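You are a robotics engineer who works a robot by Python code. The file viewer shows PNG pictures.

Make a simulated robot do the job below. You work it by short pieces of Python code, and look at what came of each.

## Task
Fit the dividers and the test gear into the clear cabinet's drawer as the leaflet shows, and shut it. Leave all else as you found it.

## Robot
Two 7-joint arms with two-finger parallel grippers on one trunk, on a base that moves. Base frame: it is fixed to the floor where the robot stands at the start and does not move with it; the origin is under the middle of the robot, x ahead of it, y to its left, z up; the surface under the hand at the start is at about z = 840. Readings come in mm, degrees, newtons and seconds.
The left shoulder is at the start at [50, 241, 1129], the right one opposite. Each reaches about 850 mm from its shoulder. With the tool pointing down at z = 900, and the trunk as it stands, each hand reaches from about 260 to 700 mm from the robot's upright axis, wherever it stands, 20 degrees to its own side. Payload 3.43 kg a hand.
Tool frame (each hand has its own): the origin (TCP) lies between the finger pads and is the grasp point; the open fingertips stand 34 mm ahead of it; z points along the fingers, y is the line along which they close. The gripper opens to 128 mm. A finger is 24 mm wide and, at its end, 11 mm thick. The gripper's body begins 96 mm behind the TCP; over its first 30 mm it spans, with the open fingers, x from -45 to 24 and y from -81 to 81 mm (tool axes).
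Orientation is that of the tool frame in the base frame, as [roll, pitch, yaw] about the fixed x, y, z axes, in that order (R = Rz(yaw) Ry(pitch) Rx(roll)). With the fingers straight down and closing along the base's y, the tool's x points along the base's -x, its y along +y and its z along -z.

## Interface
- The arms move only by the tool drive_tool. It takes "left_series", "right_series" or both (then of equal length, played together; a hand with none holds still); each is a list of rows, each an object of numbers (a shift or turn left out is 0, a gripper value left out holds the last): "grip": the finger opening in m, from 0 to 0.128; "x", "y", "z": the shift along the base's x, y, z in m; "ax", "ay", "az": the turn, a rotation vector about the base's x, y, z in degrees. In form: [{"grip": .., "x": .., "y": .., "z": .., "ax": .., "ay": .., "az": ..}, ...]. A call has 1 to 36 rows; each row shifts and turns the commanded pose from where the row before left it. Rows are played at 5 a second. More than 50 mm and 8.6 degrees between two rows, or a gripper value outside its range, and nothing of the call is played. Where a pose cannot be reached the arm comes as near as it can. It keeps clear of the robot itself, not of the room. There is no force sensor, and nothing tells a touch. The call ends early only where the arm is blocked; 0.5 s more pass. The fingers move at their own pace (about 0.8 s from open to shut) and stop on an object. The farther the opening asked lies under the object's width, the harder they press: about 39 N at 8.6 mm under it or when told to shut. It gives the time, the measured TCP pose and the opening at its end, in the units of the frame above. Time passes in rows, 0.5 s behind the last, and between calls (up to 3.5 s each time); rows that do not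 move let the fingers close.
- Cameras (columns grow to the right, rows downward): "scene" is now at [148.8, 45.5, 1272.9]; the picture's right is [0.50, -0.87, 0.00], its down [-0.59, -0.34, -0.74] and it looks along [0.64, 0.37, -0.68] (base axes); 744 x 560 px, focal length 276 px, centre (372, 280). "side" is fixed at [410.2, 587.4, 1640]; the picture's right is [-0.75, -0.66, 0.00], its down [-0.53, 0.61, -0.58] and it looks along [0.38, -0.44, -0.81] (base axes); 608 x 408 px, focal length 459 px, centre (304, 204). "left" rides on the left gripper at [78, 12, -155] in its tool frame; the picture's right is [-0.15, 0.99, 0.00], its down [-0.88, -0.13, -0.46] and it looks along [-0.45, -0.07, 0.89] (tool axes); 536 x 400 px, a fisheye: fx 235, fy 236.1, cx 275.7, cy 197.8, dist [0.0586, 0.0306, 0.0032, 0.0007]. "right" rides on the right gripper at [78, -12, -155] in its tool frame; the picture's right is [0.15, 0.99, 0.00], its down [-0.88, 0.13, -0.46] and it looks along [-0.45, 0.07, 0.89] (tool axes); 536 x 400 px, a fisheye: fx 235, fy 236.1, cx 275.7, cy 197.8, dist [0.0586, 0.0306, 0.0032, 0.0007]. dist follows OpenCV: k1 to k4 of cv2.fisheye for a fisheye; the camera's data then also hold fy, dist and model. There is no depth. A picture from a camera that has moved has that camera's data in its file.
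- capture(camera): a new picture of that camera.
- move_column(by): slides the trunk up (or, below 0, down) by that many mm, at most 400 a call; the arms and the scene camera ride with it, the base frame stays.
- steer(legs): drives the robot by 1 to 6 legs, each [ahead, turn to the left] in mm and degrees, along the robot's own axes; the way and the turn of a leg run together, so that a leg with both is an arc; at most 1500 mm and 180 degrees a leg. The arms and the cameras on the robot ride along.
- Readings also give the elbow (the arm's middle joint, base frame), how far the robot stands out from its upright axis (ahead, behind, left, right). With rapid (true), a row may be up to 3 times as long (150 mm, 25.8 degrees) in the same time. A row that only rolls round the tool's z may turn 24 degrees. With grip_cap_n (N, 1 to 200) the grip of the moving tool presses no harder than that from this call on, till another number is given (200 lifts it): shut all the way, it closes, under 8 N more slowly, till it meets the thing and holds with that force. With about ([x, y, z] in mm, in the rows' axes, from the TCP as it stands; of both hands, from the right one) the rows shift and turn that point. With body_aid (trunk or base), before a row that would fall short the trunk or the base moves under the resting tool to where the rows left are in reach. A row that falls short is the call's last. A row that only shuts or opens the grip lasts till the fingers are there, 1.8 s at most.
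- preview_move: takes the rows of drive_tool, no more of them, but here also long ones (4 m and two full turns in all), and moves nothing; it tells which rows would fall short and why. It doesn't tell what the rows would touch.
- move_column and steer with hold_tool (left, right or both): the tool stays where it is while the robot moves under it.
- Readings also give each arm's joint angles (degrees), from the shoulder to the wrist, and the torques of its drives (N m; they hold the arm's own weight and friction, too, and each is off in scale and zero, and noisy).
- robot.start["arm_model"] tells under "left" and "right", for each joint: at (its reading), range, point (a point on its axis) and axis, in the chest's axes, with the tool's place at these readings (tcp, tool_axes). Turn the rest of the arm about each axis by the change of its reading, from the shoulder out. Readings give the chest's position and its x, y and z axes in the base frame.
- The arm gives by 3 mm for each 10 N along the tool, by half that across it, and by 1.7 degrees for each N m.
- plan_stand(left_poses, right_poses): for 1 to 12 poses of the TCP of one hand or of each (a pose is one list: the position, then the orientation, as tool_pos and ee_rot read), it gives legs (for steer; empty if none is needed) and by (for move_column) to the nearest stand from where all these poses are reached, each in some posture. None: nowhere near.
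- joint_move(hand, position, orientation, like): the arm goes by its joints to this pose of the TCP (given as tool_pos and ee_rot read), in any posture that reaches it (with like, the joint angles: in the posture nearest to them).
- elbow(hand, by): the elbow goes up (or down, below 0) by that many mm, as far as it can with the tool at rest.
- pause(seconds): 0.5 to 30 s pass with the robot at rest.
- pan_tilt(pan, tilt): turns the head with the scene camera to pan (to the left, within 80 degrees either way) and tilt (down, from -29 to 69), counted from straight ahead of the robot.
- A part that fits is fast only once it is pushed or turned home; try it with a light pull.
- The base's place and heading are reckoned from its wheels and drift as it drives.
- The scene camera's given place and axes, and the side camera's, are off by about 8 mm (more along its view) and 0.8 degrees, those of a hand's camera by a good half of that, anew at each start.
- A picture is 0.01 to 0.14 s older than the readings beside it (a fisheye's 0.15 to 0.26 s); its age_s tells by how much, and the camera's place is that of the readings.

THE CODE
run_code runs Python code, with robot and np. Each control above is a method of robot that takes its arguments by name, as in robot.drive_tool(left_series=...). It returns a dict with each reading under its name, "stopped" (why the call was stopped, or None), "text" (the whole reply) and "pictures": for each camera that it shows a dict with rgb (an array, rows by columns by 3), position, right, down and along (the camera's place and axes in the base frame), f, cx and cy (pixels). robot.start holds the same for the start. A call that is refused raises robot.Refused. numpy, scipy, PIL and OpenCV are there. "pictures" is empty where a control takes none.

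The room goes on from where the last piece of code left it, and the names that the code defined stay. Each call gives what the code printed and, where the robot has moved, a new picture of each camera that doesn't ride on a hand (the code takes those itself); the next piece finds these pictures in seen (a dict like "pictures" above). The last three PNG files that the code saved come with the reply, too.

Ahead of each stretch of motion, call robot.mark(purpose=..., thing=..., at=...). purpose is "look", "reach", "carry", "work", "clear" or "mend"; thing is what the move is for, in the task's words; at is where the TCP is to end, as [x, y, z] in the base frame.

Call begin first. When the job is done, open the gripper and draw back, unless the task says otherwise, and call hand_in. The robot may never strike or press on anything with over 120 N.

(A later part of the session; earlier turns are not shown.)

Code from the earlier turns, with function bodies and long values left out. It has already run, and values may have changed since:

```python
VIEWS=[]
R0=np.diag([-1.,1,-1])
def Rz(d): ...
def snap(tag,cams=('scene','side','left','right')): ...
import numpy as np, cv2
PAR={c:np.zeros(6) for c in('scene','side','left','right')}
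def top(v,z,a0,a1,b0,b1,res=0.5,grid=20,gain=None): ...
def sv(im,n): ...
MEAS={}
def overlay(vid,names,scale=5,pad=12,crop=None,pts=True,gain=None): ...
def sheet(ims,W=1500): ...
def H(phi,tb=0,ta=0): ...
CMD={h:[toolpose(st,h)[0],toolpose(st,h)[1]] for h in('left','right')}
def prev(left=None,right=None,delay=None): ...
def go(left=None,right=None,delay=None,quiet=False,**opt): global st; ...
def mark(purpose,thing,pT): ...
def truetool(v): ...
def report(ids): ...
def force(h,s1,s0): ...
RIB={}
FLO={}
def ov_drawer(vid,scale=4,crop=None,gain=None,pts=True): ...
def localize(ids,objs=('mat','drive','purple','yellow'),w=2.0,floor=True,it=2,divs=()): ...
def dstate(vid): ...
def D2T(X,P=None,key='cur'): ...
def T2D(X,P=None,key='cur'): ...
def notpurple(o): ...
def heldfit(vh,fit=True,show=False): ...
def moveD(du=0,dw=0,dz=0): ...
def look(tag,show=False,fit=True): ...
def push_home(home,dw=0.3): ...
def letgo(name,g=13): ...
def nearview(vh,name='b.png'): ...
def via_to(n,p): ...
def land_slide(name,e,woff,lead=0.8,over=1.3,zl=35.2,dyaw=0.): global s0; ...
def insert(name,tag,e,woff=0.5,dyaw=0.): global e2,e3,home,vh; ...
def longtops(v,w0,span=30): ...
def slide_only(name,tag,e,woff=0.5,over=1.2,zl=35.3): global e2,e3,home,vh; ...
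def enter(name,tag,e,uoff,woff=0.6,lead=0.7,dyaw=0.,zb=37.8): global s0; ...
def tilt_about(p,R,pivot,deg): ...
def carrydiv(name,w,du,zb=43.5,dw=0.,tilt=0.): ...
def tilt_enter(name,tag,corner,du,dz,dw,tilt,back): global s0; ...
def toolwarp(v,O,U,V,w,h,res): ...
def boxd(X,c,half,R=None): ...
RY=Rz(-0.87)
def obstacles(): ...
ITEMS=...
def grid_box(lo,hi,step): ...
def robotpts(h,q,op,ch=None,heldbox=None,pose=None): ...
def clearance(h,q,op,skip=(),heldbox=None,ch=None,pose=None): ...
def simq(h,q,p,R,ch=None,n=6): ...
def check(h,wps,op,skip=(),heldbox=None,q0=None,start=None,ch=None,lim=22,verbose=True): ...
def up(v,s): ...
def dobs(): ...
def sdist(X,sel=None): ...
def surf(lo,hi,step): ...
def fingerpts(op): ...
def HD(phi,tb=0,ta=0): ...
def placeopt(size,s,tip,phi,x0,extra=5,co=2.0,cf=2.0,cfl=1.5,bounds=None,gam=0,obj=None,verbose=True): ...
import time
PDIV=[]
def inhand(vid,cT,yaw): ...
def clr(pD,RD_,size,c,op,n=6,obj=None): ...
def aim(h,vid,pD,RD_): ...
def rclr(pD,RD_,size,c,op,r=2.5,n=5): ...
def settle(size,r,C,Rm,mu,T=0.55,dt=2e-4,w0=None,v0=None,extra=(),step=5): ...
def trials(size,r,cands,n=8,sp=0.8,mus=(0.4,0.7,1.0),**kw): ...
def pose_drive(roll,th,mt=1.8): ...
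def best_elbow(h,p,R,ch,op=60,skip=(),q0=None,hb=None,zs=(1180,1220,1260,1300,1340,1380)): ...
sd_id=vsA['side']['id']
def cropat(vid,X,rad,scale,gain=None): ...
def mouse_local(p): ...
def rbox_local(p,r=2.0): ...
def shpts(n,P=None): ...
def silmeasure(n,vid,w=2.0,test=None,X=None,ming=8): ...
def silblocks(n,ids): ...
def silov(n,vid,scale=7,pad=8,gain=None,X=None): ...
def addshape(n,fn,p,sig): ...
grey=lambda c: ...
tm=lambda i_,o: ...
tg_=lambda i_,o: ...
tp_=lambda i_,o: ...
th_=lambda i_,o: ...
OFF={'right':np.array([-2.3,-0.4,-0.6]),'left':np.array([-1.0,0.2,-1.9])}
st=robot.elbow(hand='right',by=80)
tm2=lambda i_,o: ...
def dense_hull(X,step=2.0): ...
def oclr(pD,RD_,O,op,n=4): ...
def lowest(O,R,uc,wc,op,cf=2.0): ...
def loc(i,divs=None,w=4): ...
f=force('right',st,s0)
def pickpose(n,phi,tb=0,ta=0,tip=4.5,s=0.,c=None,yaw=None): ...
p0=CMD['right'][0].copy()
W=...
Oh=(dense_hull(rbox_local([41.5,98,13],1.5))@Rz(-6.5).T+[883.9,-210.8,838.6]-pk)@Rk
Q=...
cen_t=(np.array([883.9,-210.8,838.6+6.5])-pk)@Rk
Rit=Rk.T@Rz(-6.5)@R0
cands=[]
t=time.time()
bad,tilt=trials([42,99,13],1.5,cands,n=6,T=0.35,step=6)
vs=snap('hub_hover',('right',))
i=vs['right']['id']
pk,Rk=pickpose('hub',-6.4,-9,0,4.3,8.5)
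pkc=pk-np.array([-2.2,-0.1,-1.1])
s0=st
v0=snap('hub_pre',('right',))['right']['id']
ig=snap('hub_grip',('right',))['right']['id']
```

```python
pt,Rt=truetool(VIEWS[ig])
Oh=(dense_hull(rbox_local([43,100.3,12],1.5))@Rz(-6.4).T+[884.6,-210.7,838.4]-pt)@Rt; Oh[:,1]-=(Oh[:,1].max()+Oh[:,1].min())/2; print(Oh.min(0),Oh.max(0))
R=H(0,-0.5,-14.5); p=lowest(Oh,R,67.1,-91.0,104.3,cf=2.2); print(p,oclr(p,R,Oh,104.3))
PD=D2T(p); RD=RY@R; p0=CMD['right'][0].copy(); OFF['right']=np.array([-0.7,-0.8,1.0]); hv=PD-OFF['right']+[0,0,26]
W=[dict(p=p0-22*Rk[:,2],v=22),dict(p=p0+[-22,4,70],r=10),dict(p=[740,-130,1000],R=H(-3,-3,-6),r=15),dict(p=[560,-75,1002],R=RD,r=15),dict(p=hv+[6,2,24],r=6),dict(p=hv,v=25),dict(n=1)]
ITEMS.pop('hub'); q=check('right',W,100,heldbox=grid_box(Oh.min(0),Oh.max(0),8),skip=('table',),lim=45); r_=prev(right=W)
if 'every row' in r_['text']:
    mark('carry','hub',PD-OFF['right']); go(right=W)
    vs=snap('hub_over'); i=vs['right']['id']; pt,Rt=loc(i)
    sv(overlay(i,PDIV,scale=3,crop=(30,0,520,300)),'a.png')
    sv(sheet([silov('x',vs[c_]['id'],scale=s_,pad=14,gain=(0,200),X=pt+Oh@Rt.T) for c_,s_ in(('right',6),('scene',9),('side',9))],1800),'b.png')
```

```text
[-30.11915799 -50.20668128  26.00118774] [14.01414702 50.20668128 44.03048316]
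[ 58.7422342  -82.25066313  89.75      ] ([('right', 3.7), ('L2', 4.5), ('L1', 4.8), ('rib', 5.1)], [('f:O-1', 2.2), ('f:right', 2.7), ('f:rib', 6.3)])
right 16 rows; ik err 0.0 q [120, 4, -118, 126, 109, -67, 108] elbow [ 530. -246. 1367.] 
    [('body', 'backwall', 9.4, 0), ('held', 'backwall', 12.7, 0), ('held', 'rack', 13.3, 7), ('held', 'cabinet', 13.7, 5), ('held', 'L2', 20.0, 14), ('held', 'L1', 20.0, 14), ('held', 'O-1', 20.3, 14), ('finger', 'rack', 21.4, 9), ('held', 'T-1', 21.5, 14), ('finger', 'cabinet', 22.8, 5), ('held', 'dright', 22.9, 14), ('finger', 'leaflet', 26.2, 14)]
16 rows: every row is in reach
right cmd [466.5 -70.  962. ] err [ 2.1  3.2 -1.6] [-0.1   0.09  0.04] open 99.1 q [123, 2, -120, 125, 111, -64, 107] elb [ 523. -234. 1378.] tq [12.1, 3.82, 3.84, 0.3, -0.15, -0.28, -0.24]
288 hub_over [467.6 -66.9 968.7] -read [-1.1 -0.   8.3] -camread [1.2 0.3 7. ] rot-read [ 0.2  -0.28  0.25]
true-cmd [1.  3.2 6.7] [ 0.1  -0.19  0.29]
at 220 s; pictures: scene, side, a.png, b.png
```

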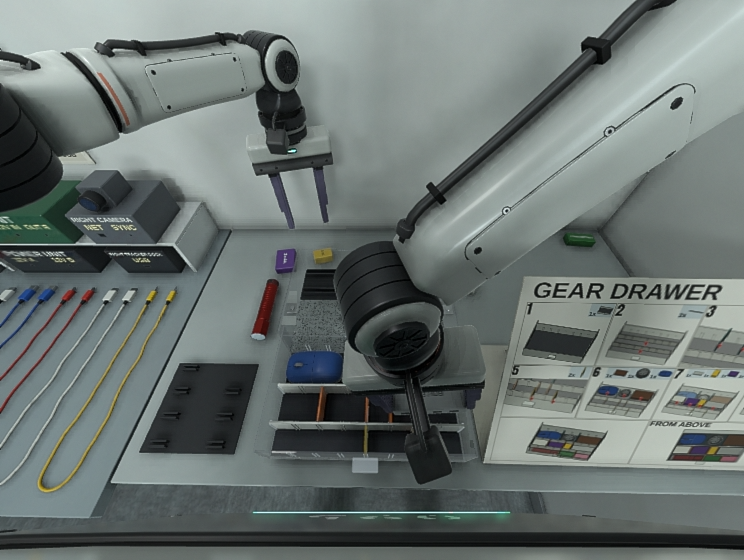

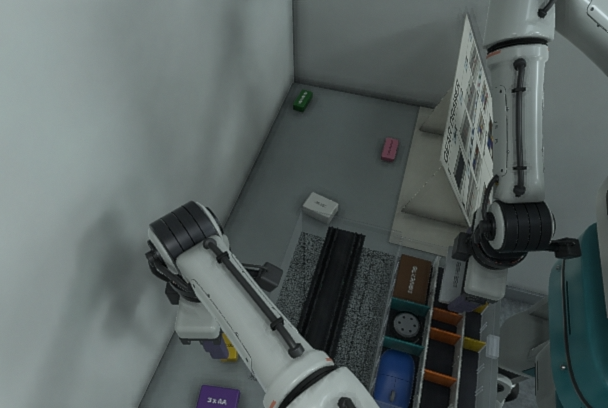

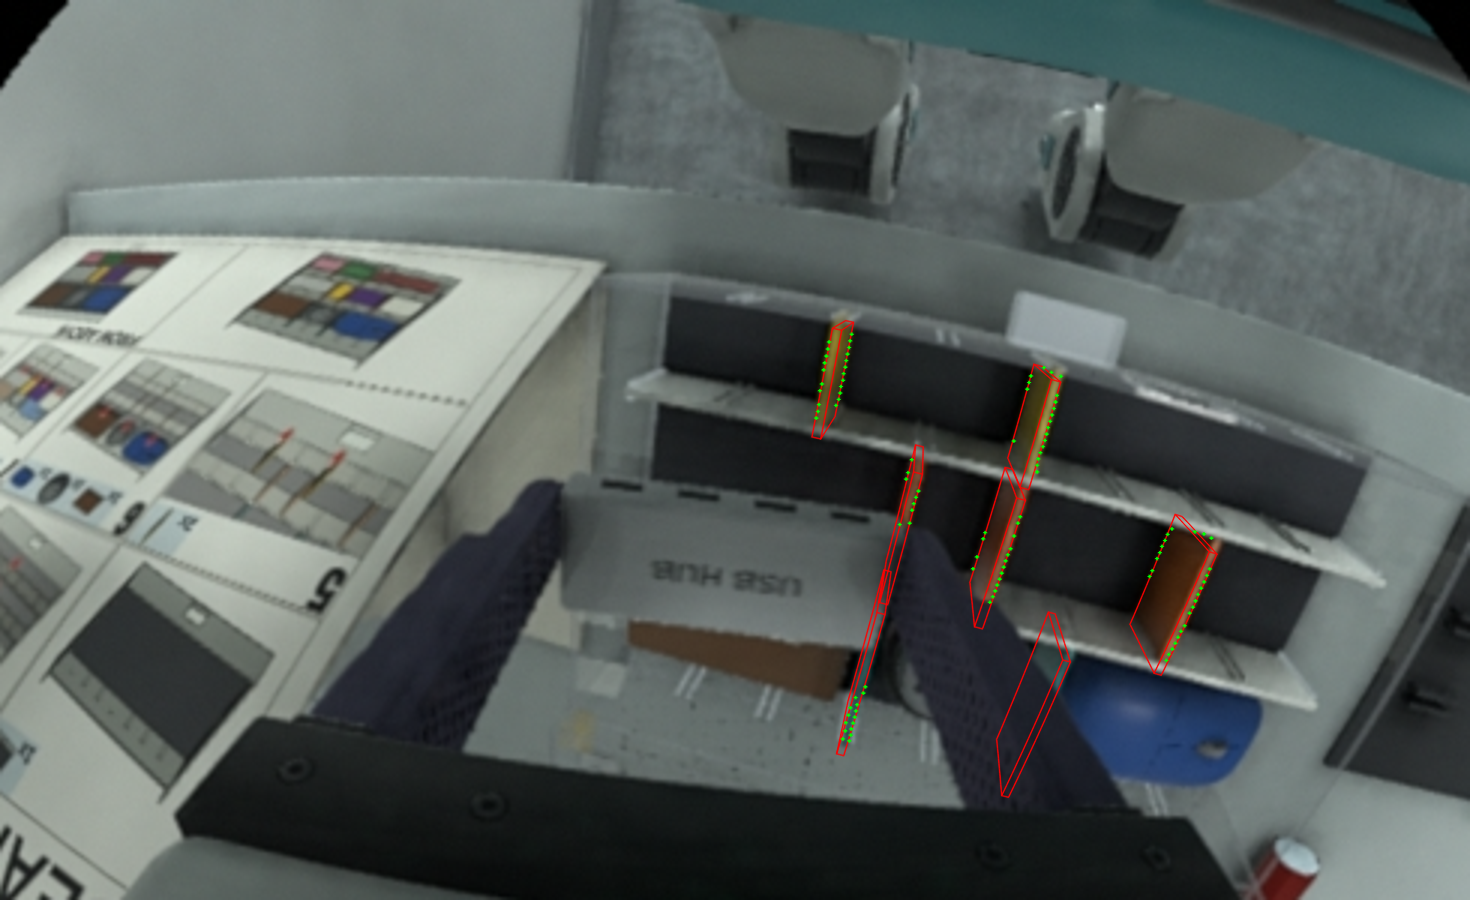

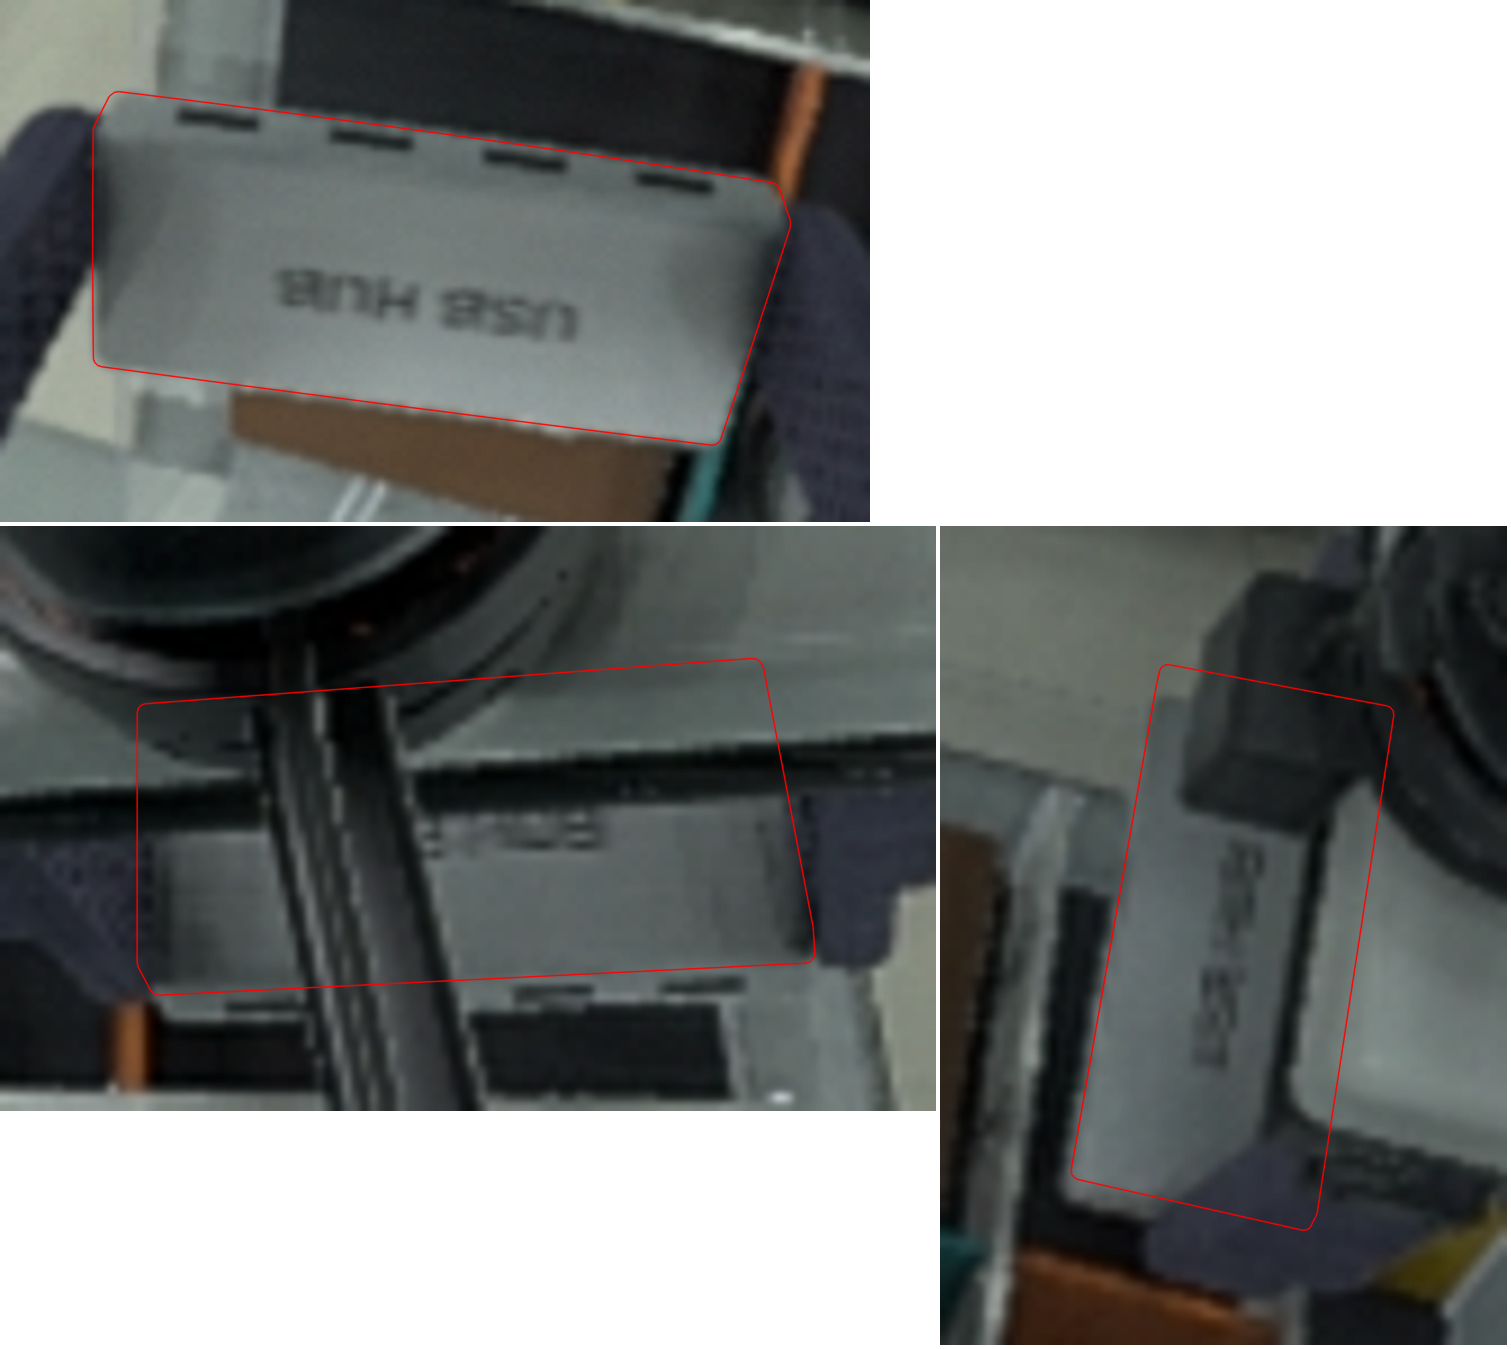

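```python
def resetv(i):
    PAR['v%d'%i]=np.zeros(6); RIB.pop(i,None); FLO.pop(i,None)
    for k in [k for k in MEAS if k[1]==i]: MEAS.pop(k)
resetv(i); report([i])
sv(overlay(i,PDIV+['L1n','L2o'],scale=5,crop=(220,80,520,270)),'a.png')
localize([i],objs=(),divs=PDIV,w=2.0,it=3); report([i])
sv(ov_drawer(i,5,crop=(220,80,520,270)),'b.png')
# has the drawer moved? compare the fixed camera's pictures
A=VIEWS[sd_id]['rgb'].astype(np.float32).mean(2); B=vs['side']['rgb'].astype(np.float32).mean(2)
for nm,(x0,y0,x1,y1) in(('teal/puck',(388,295,428,350)),('front',(455,330,505,385)),('rack',(290,230,370,360))):
    print(nm,cv2.phaseCorrelate(A[y0:y1,x0:x1],B[y0:y1,x0:x1],cv2.createHanningWindow((x1-x0,y1-y0),cv2.CV_32F)))
sv(overlay(i,PDIV+['L1n','L2o'],scale=5,crop=(220,80,520,270)),'c.png')
```

```text
288 hub_over [466.  -68.6 961. ] -read [-2.7 -1.8  0.6] -camread [-0.4 -1.5 -0.6] rot-read [ 0.    0.04 -0.03]
288 hub_over [466.9 -66.8 968.2] -read [-1.8  0.   7.8] -camread [0.5 0.3 6.5] rot-read [ 0.14 -0.19  0.2 ]
teal/puck ((-0.028769233455903986, -0.015940346587655085), 0.9397686429818471)
front ((-0.03161603674779556, -0.013925270868121231), 0.8862155586878459)
rack ((-0.05819602694960224, 0.9817726433048364), 0.19923489411671957)
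at 220 s; pictures: a.png, b.png, c.png
```

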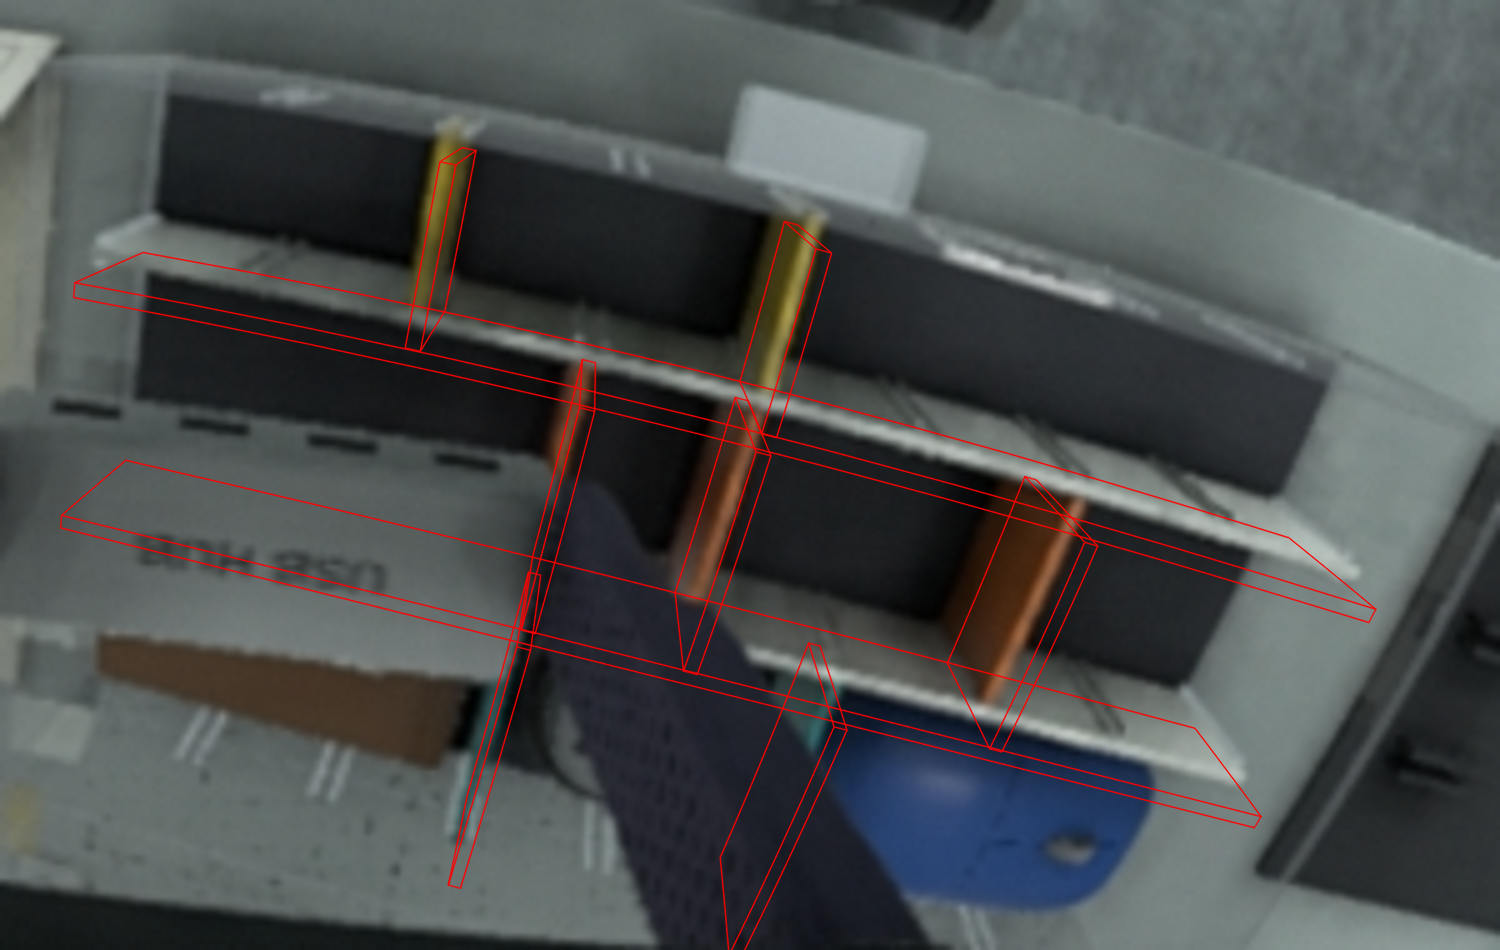

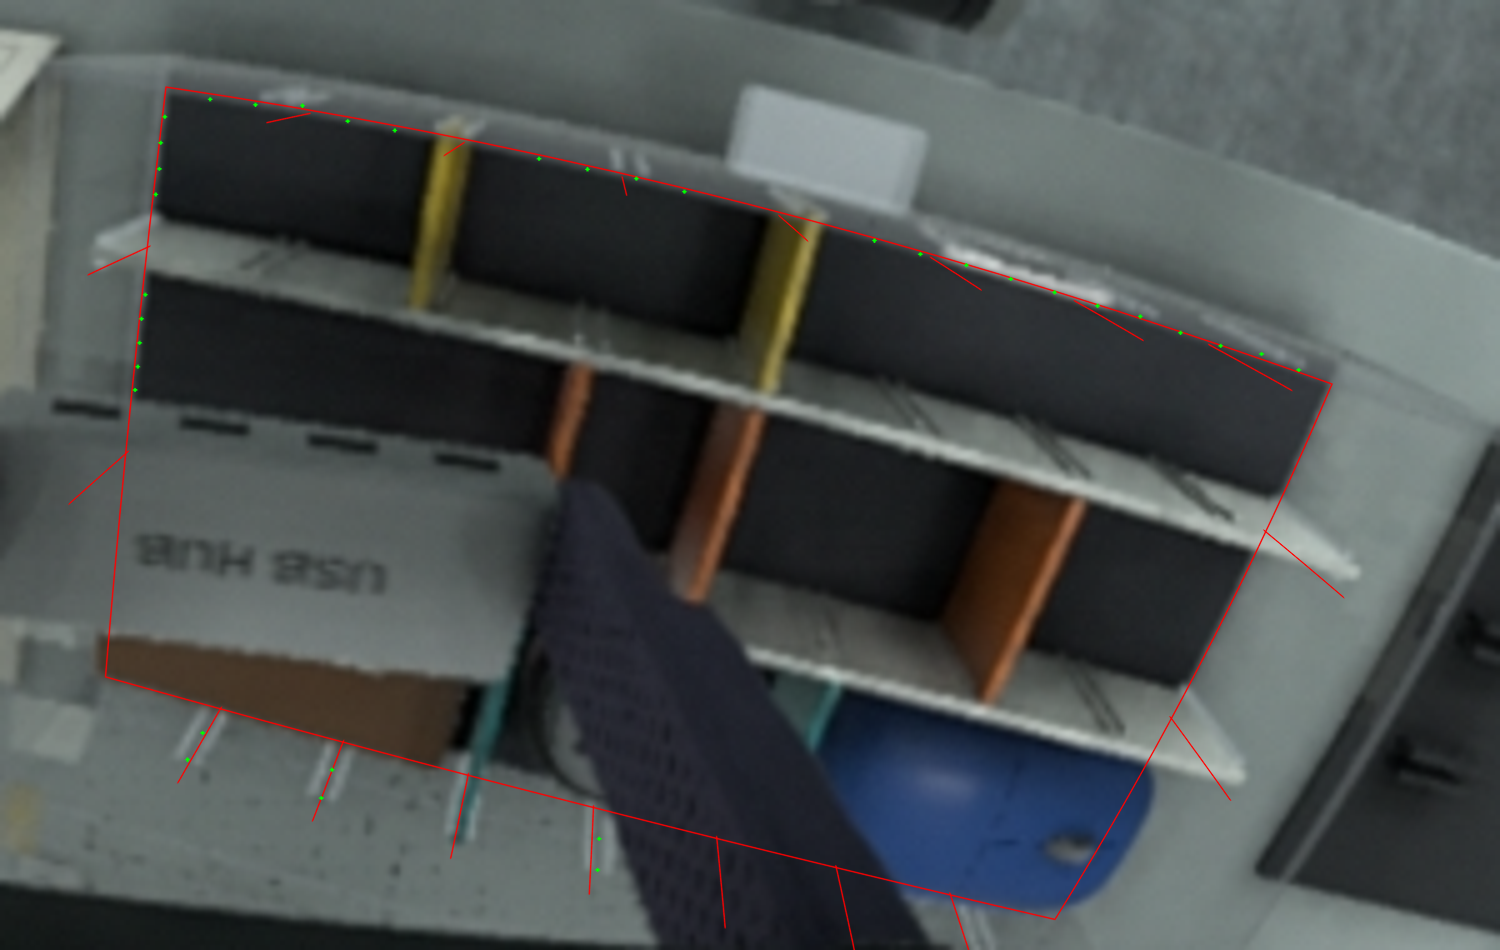

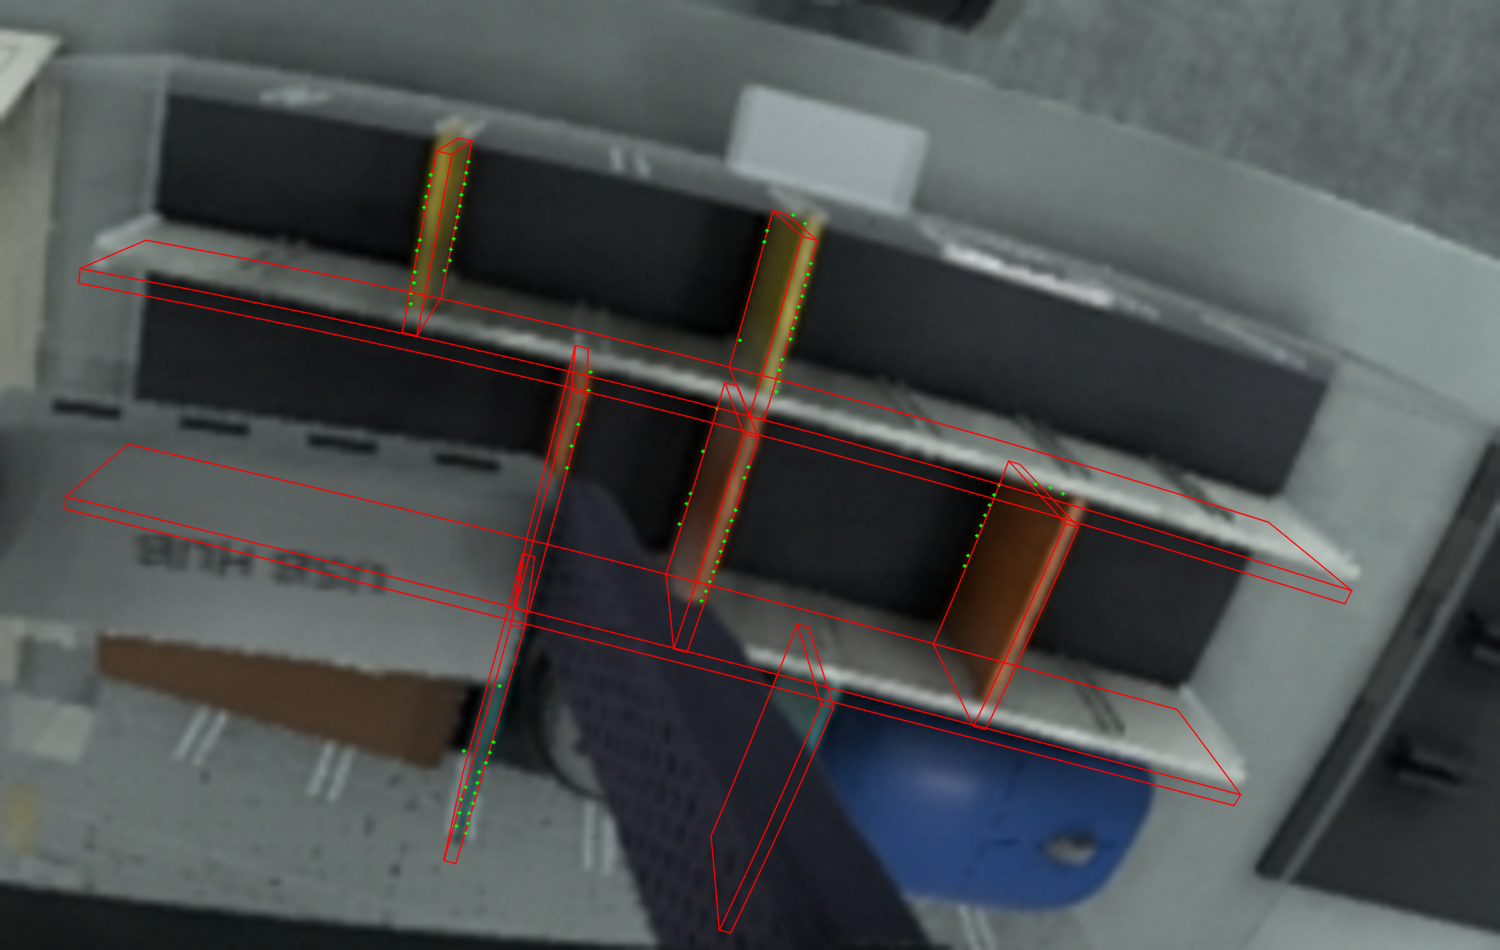

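```python
print(VIEWS[i]['age_s'])
vs=snap('hub_over2'); i0=i; i=vs['right']['id']; print(VIEWS[i]['age_s'],np.abs(VIEWS[i]['rgb'].astype(float)-VIEWS[i0]['rgb']).mean(),VIEWS[i]['position'],VIEWS[i0]['position']); report([i])
sv(overlay(i,PDIV+['L1n','L2o'],scale=5,crop=(220,80,520,270)),'a.png')
pt,Rt=truetool(VIEWS[i])
sv(sheet([silov('x',vs[c_]['id'],scale=s_,pad=14,gain=(0,200),X=pt+Oh@Rt.T) for c_,s_ in(('right',6),('scene',9),('side',9))],1800),'b.png')
```

```text
0.219
0.219 8.299446517412935 [ 367.   135.1 1113.6] [ 367.   135.1 1113.6]
292 hub_over2 [466.  -68.6 961. ] -read [-2.7 -1.8  0.6] -camread [-0.4 -1.5 -0.6] rot-read [ 0.    0.04 -0.03]
at 220 s; pictures: a.png, b.png
```

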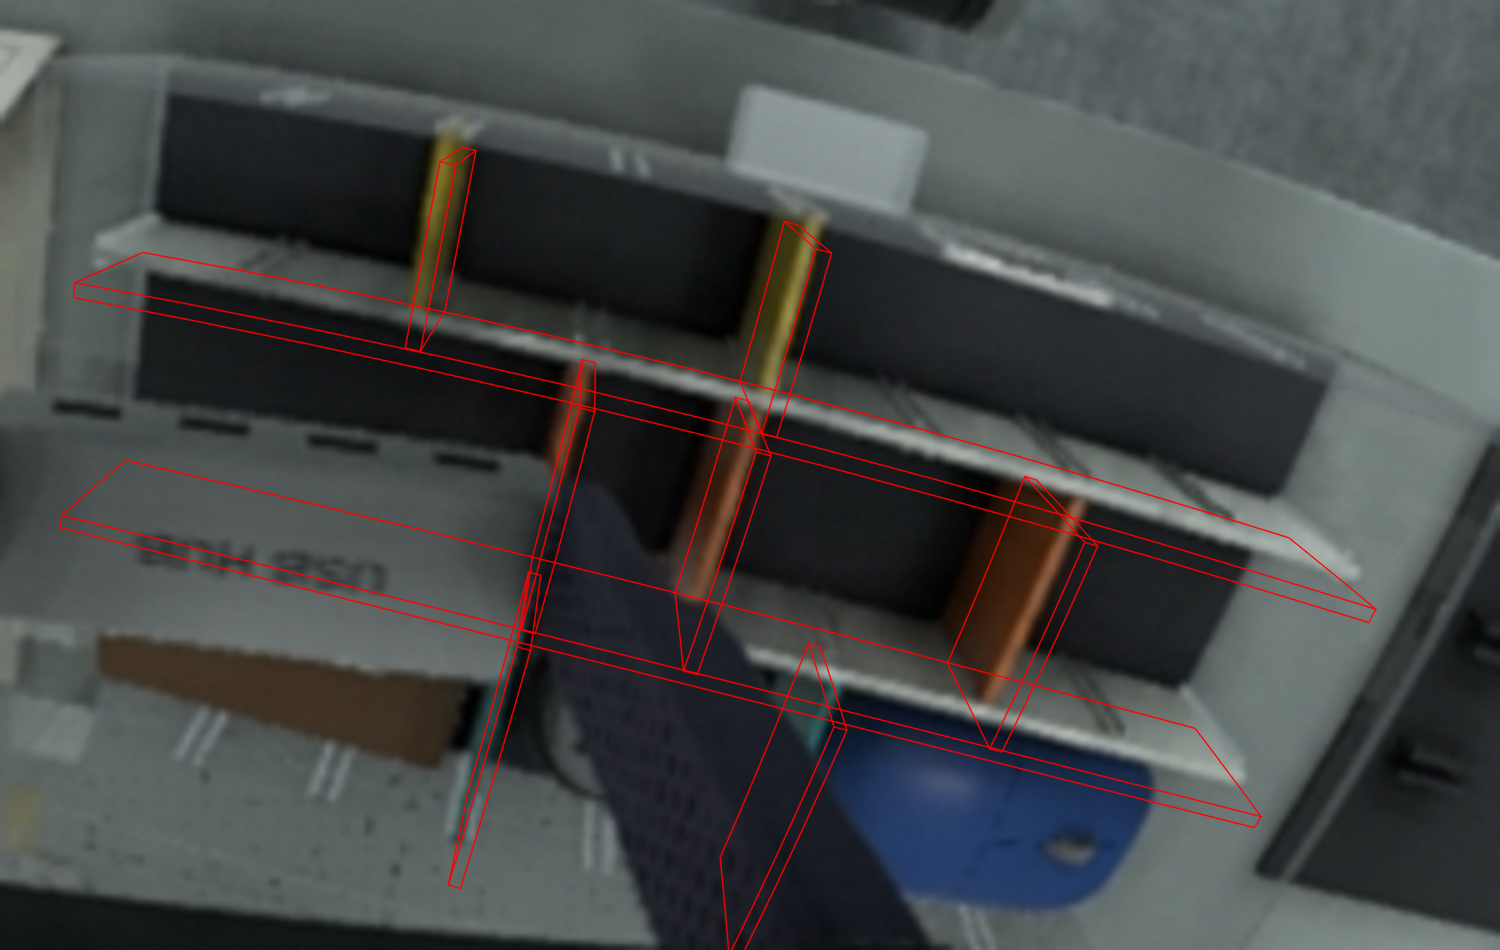

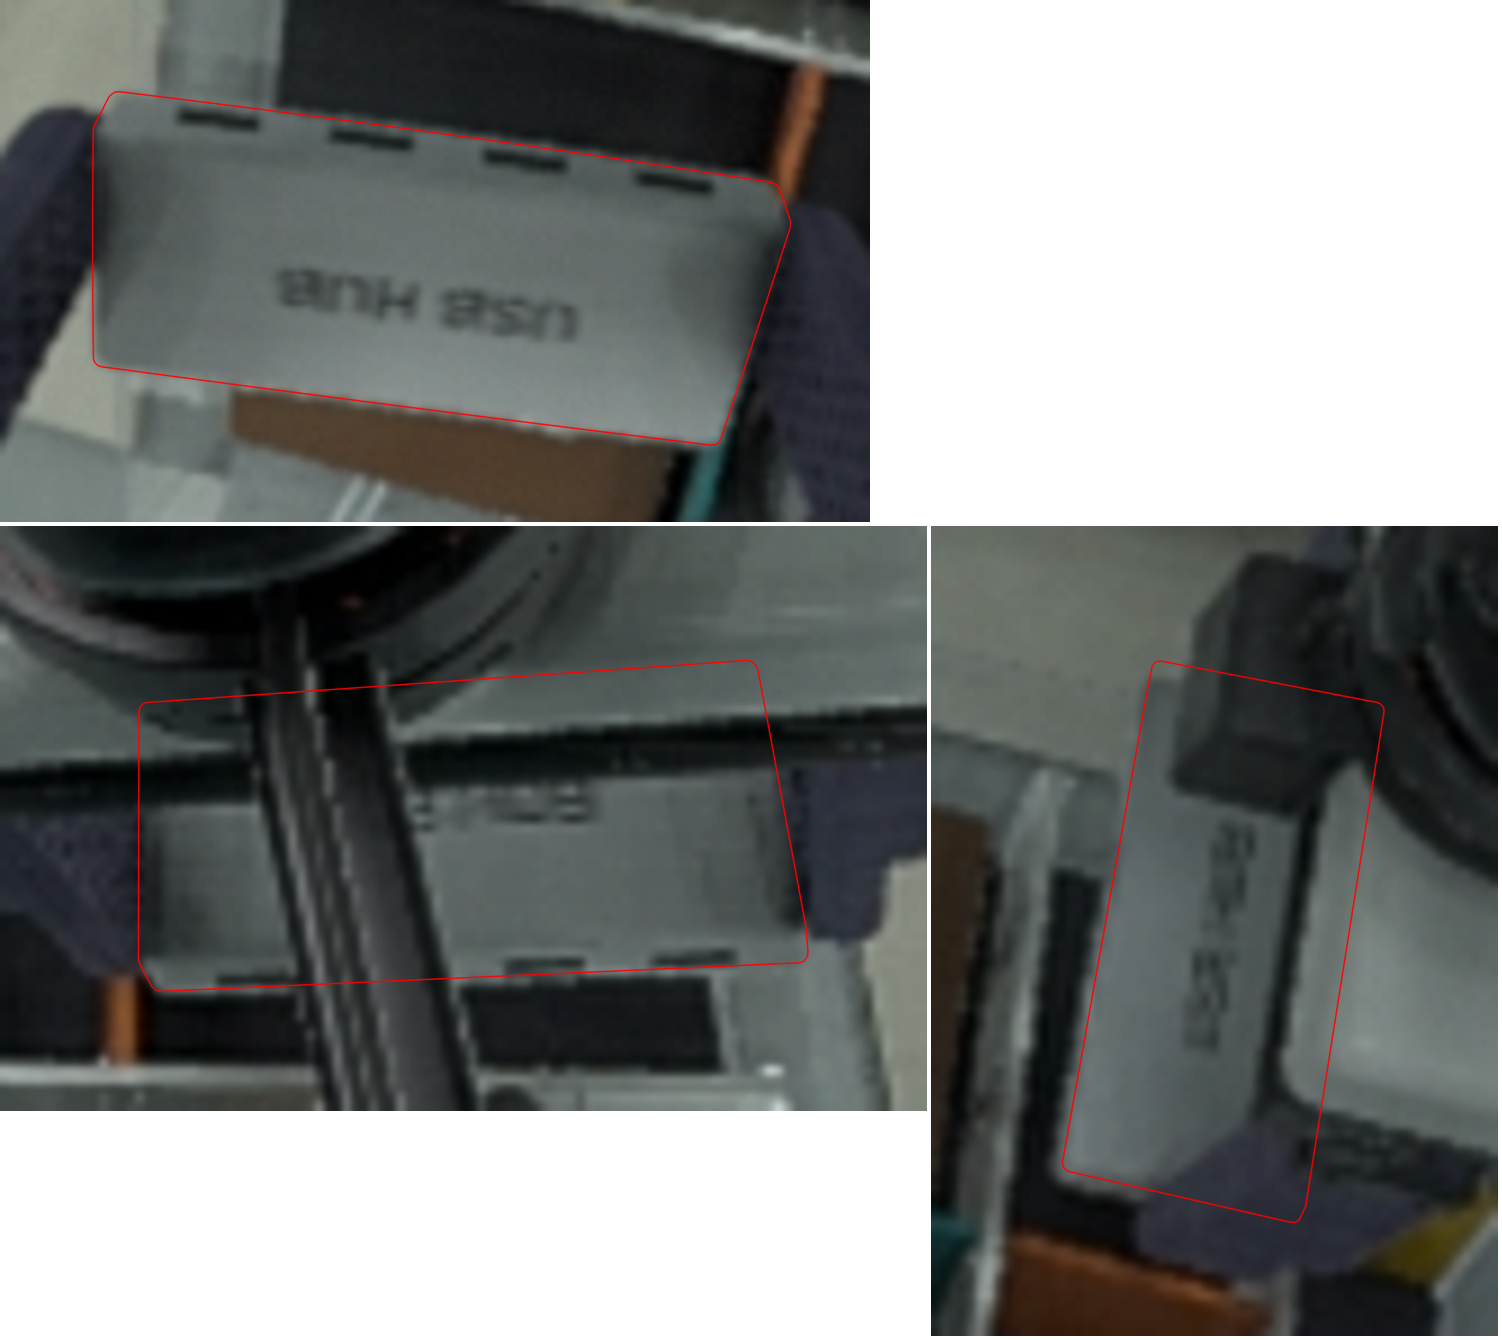

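```python
st=robot.pause(seconds=0.5)
vs=snap('hub_over3'); i=vs['right']['id']; report([i]); pt,Rt=loc(i,w=2.5)
sv(overlay(i,PDIV+['L1n','L2o'],scale=5,crop=(220,80,520,290)),'a.png')
sv(sheet([silov('x',vs[c_]['id'],scale=s_,pad=14,gain=(0,200),X=pt+Oh@Rt.T) for c_,s_ in(('right',6),('scene',9),('side',9))],1800),'b.png')
```

```text
296 hub_over3 [465.8 -68.8 961. ] -read [-2.7 -1.7  0.6] -camread [-0.4 -1.6 -0.6] rot-read [-0.01  0.05 -0.04]
296 hub_over3 [466.  -67.9 960. ] -read [-2.4 -0.9 -0.4] -camread [-0.1 -0.7 -1.6] rot-read [ 0.01 -0.01 -0.06]
true-cmd [-0.5  2.1 -2. ] [ 0.01  0.07 -0.01]
at 220 s; pictures: scene, side, a.png, b.png
```

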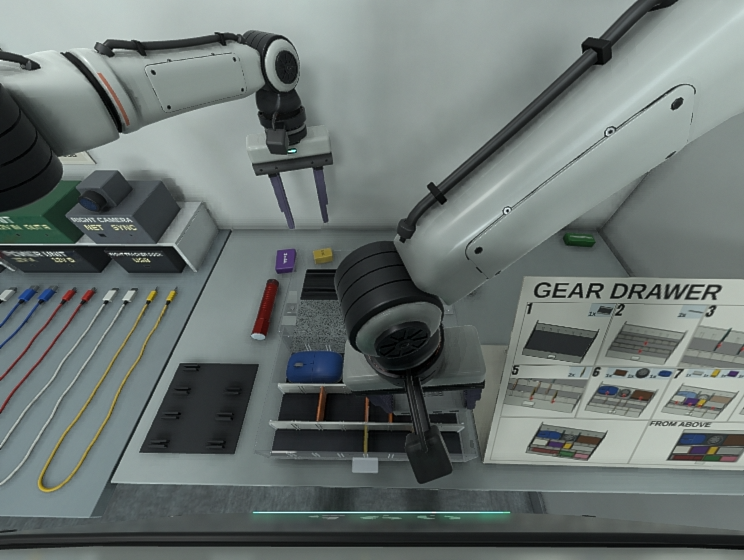

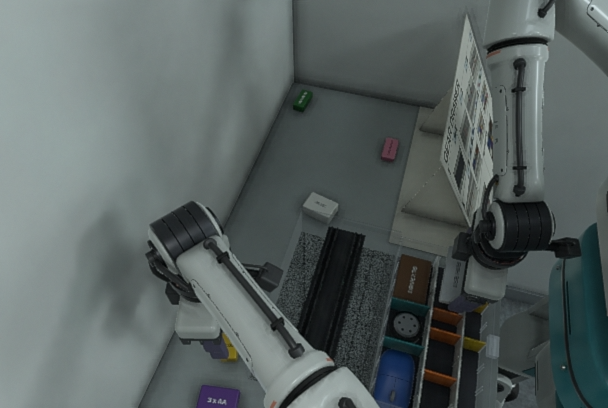

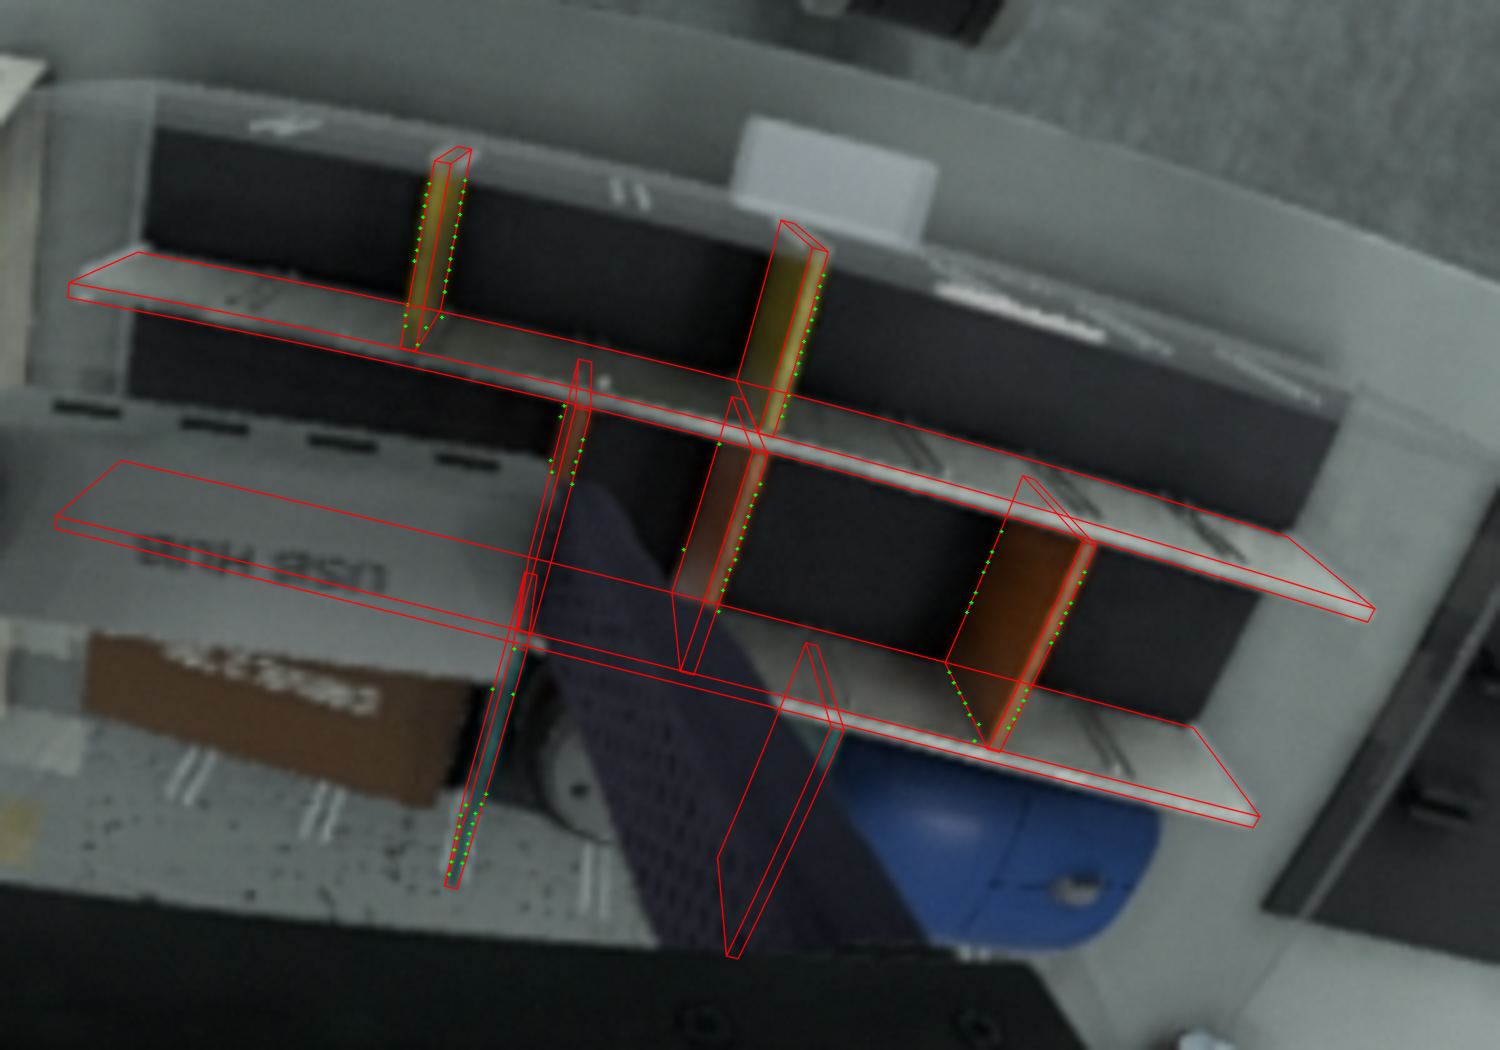

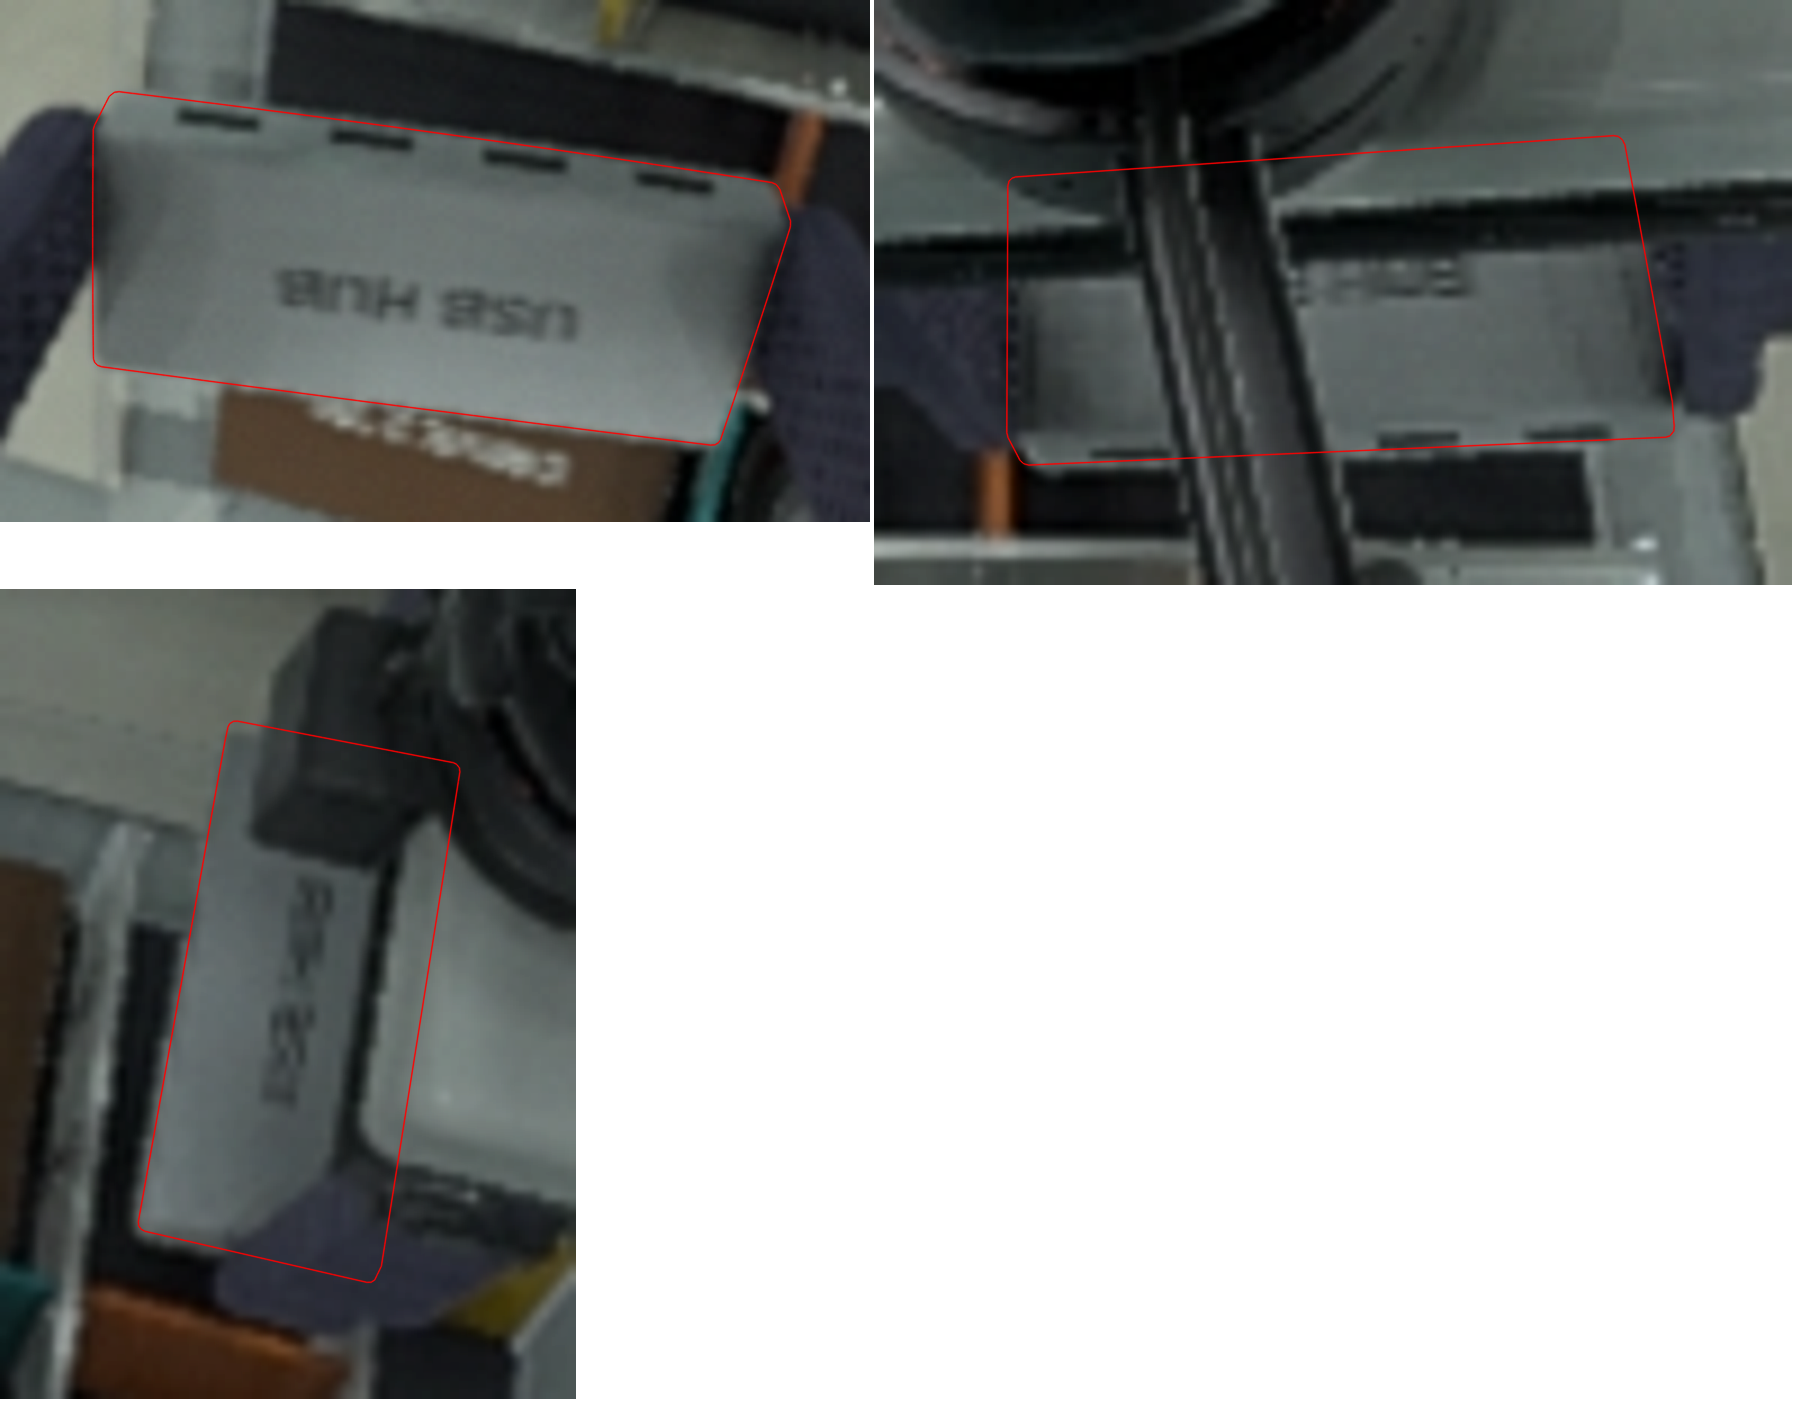

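```python
pa,Ra=aim('right',i,p,R); pa[2]-=0.4; s0=st
go(right=[dict(p=pa+[0,0,9],R=Ra,v=25),dict(p=pa,v=10),dict(n=2)])
f=force('right',st,s0); print('force',np.round(f,1))
vs=snap('hub_low',('right',)); i=vs['right']['id']; pt,Rt=loc(i,w=2.5)
print('true-target',np.round(T2D(pt)-p,1),oclr(T2D(pt),RY.T@Rt,Oh,104.3))
Q=T2D(pt)+Oh@(RY.T@Rt).T; print('plan',np.round(Q.min(0),1),np.round(Q.max(0),1))
sv(overlay(i,PDIV+['L1n','L2o'],scale=4,crop=(160,50,536,290)),'a.png')
```

```text
Traceback (most recent call last):
  File "code127", line 2, in <module>
    go(right=[dict(p=pa+[0,0,9],R=Ra,v=25),dict(p=pa,v=10),dict(n=2)])
    ~~^^^^^^^^^^^^^^^^^^^^^^^^^^^^^^^^^^^^^^^^^^^^^^^^^^^^^^^^^^^^^^^^
  File "code15", line 66, in go
    if not quiet: print(h,'cmd',np.round(CMD[h][0],1),'err',np.round(e,1),np.round(er,2),'open',st[h+'_opening'],'q',np.round(st[h+'_joint angles']).astype(int).tolist(),'elb',np.round(B2T(st[h+'_elbow'])),'tq',st[h+'_joint torques'])
                                                                                                                                                                                         ~~~^^^^^^^^^^^^^^^^
  File "code3", line 5, in B2T
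    def B2T(P): P=np.asarray(P,float); return np.array([P@A,P@B,P[2]])
                                                        ~^~
ValueError: matmul: Input operand 1 has a mismatch in its core dimension 0, with gufunc signature (n?,k),(k,m?)->(n?,m?) (size 408 is different from 3)
at 221 s; pictures: scene, side
```

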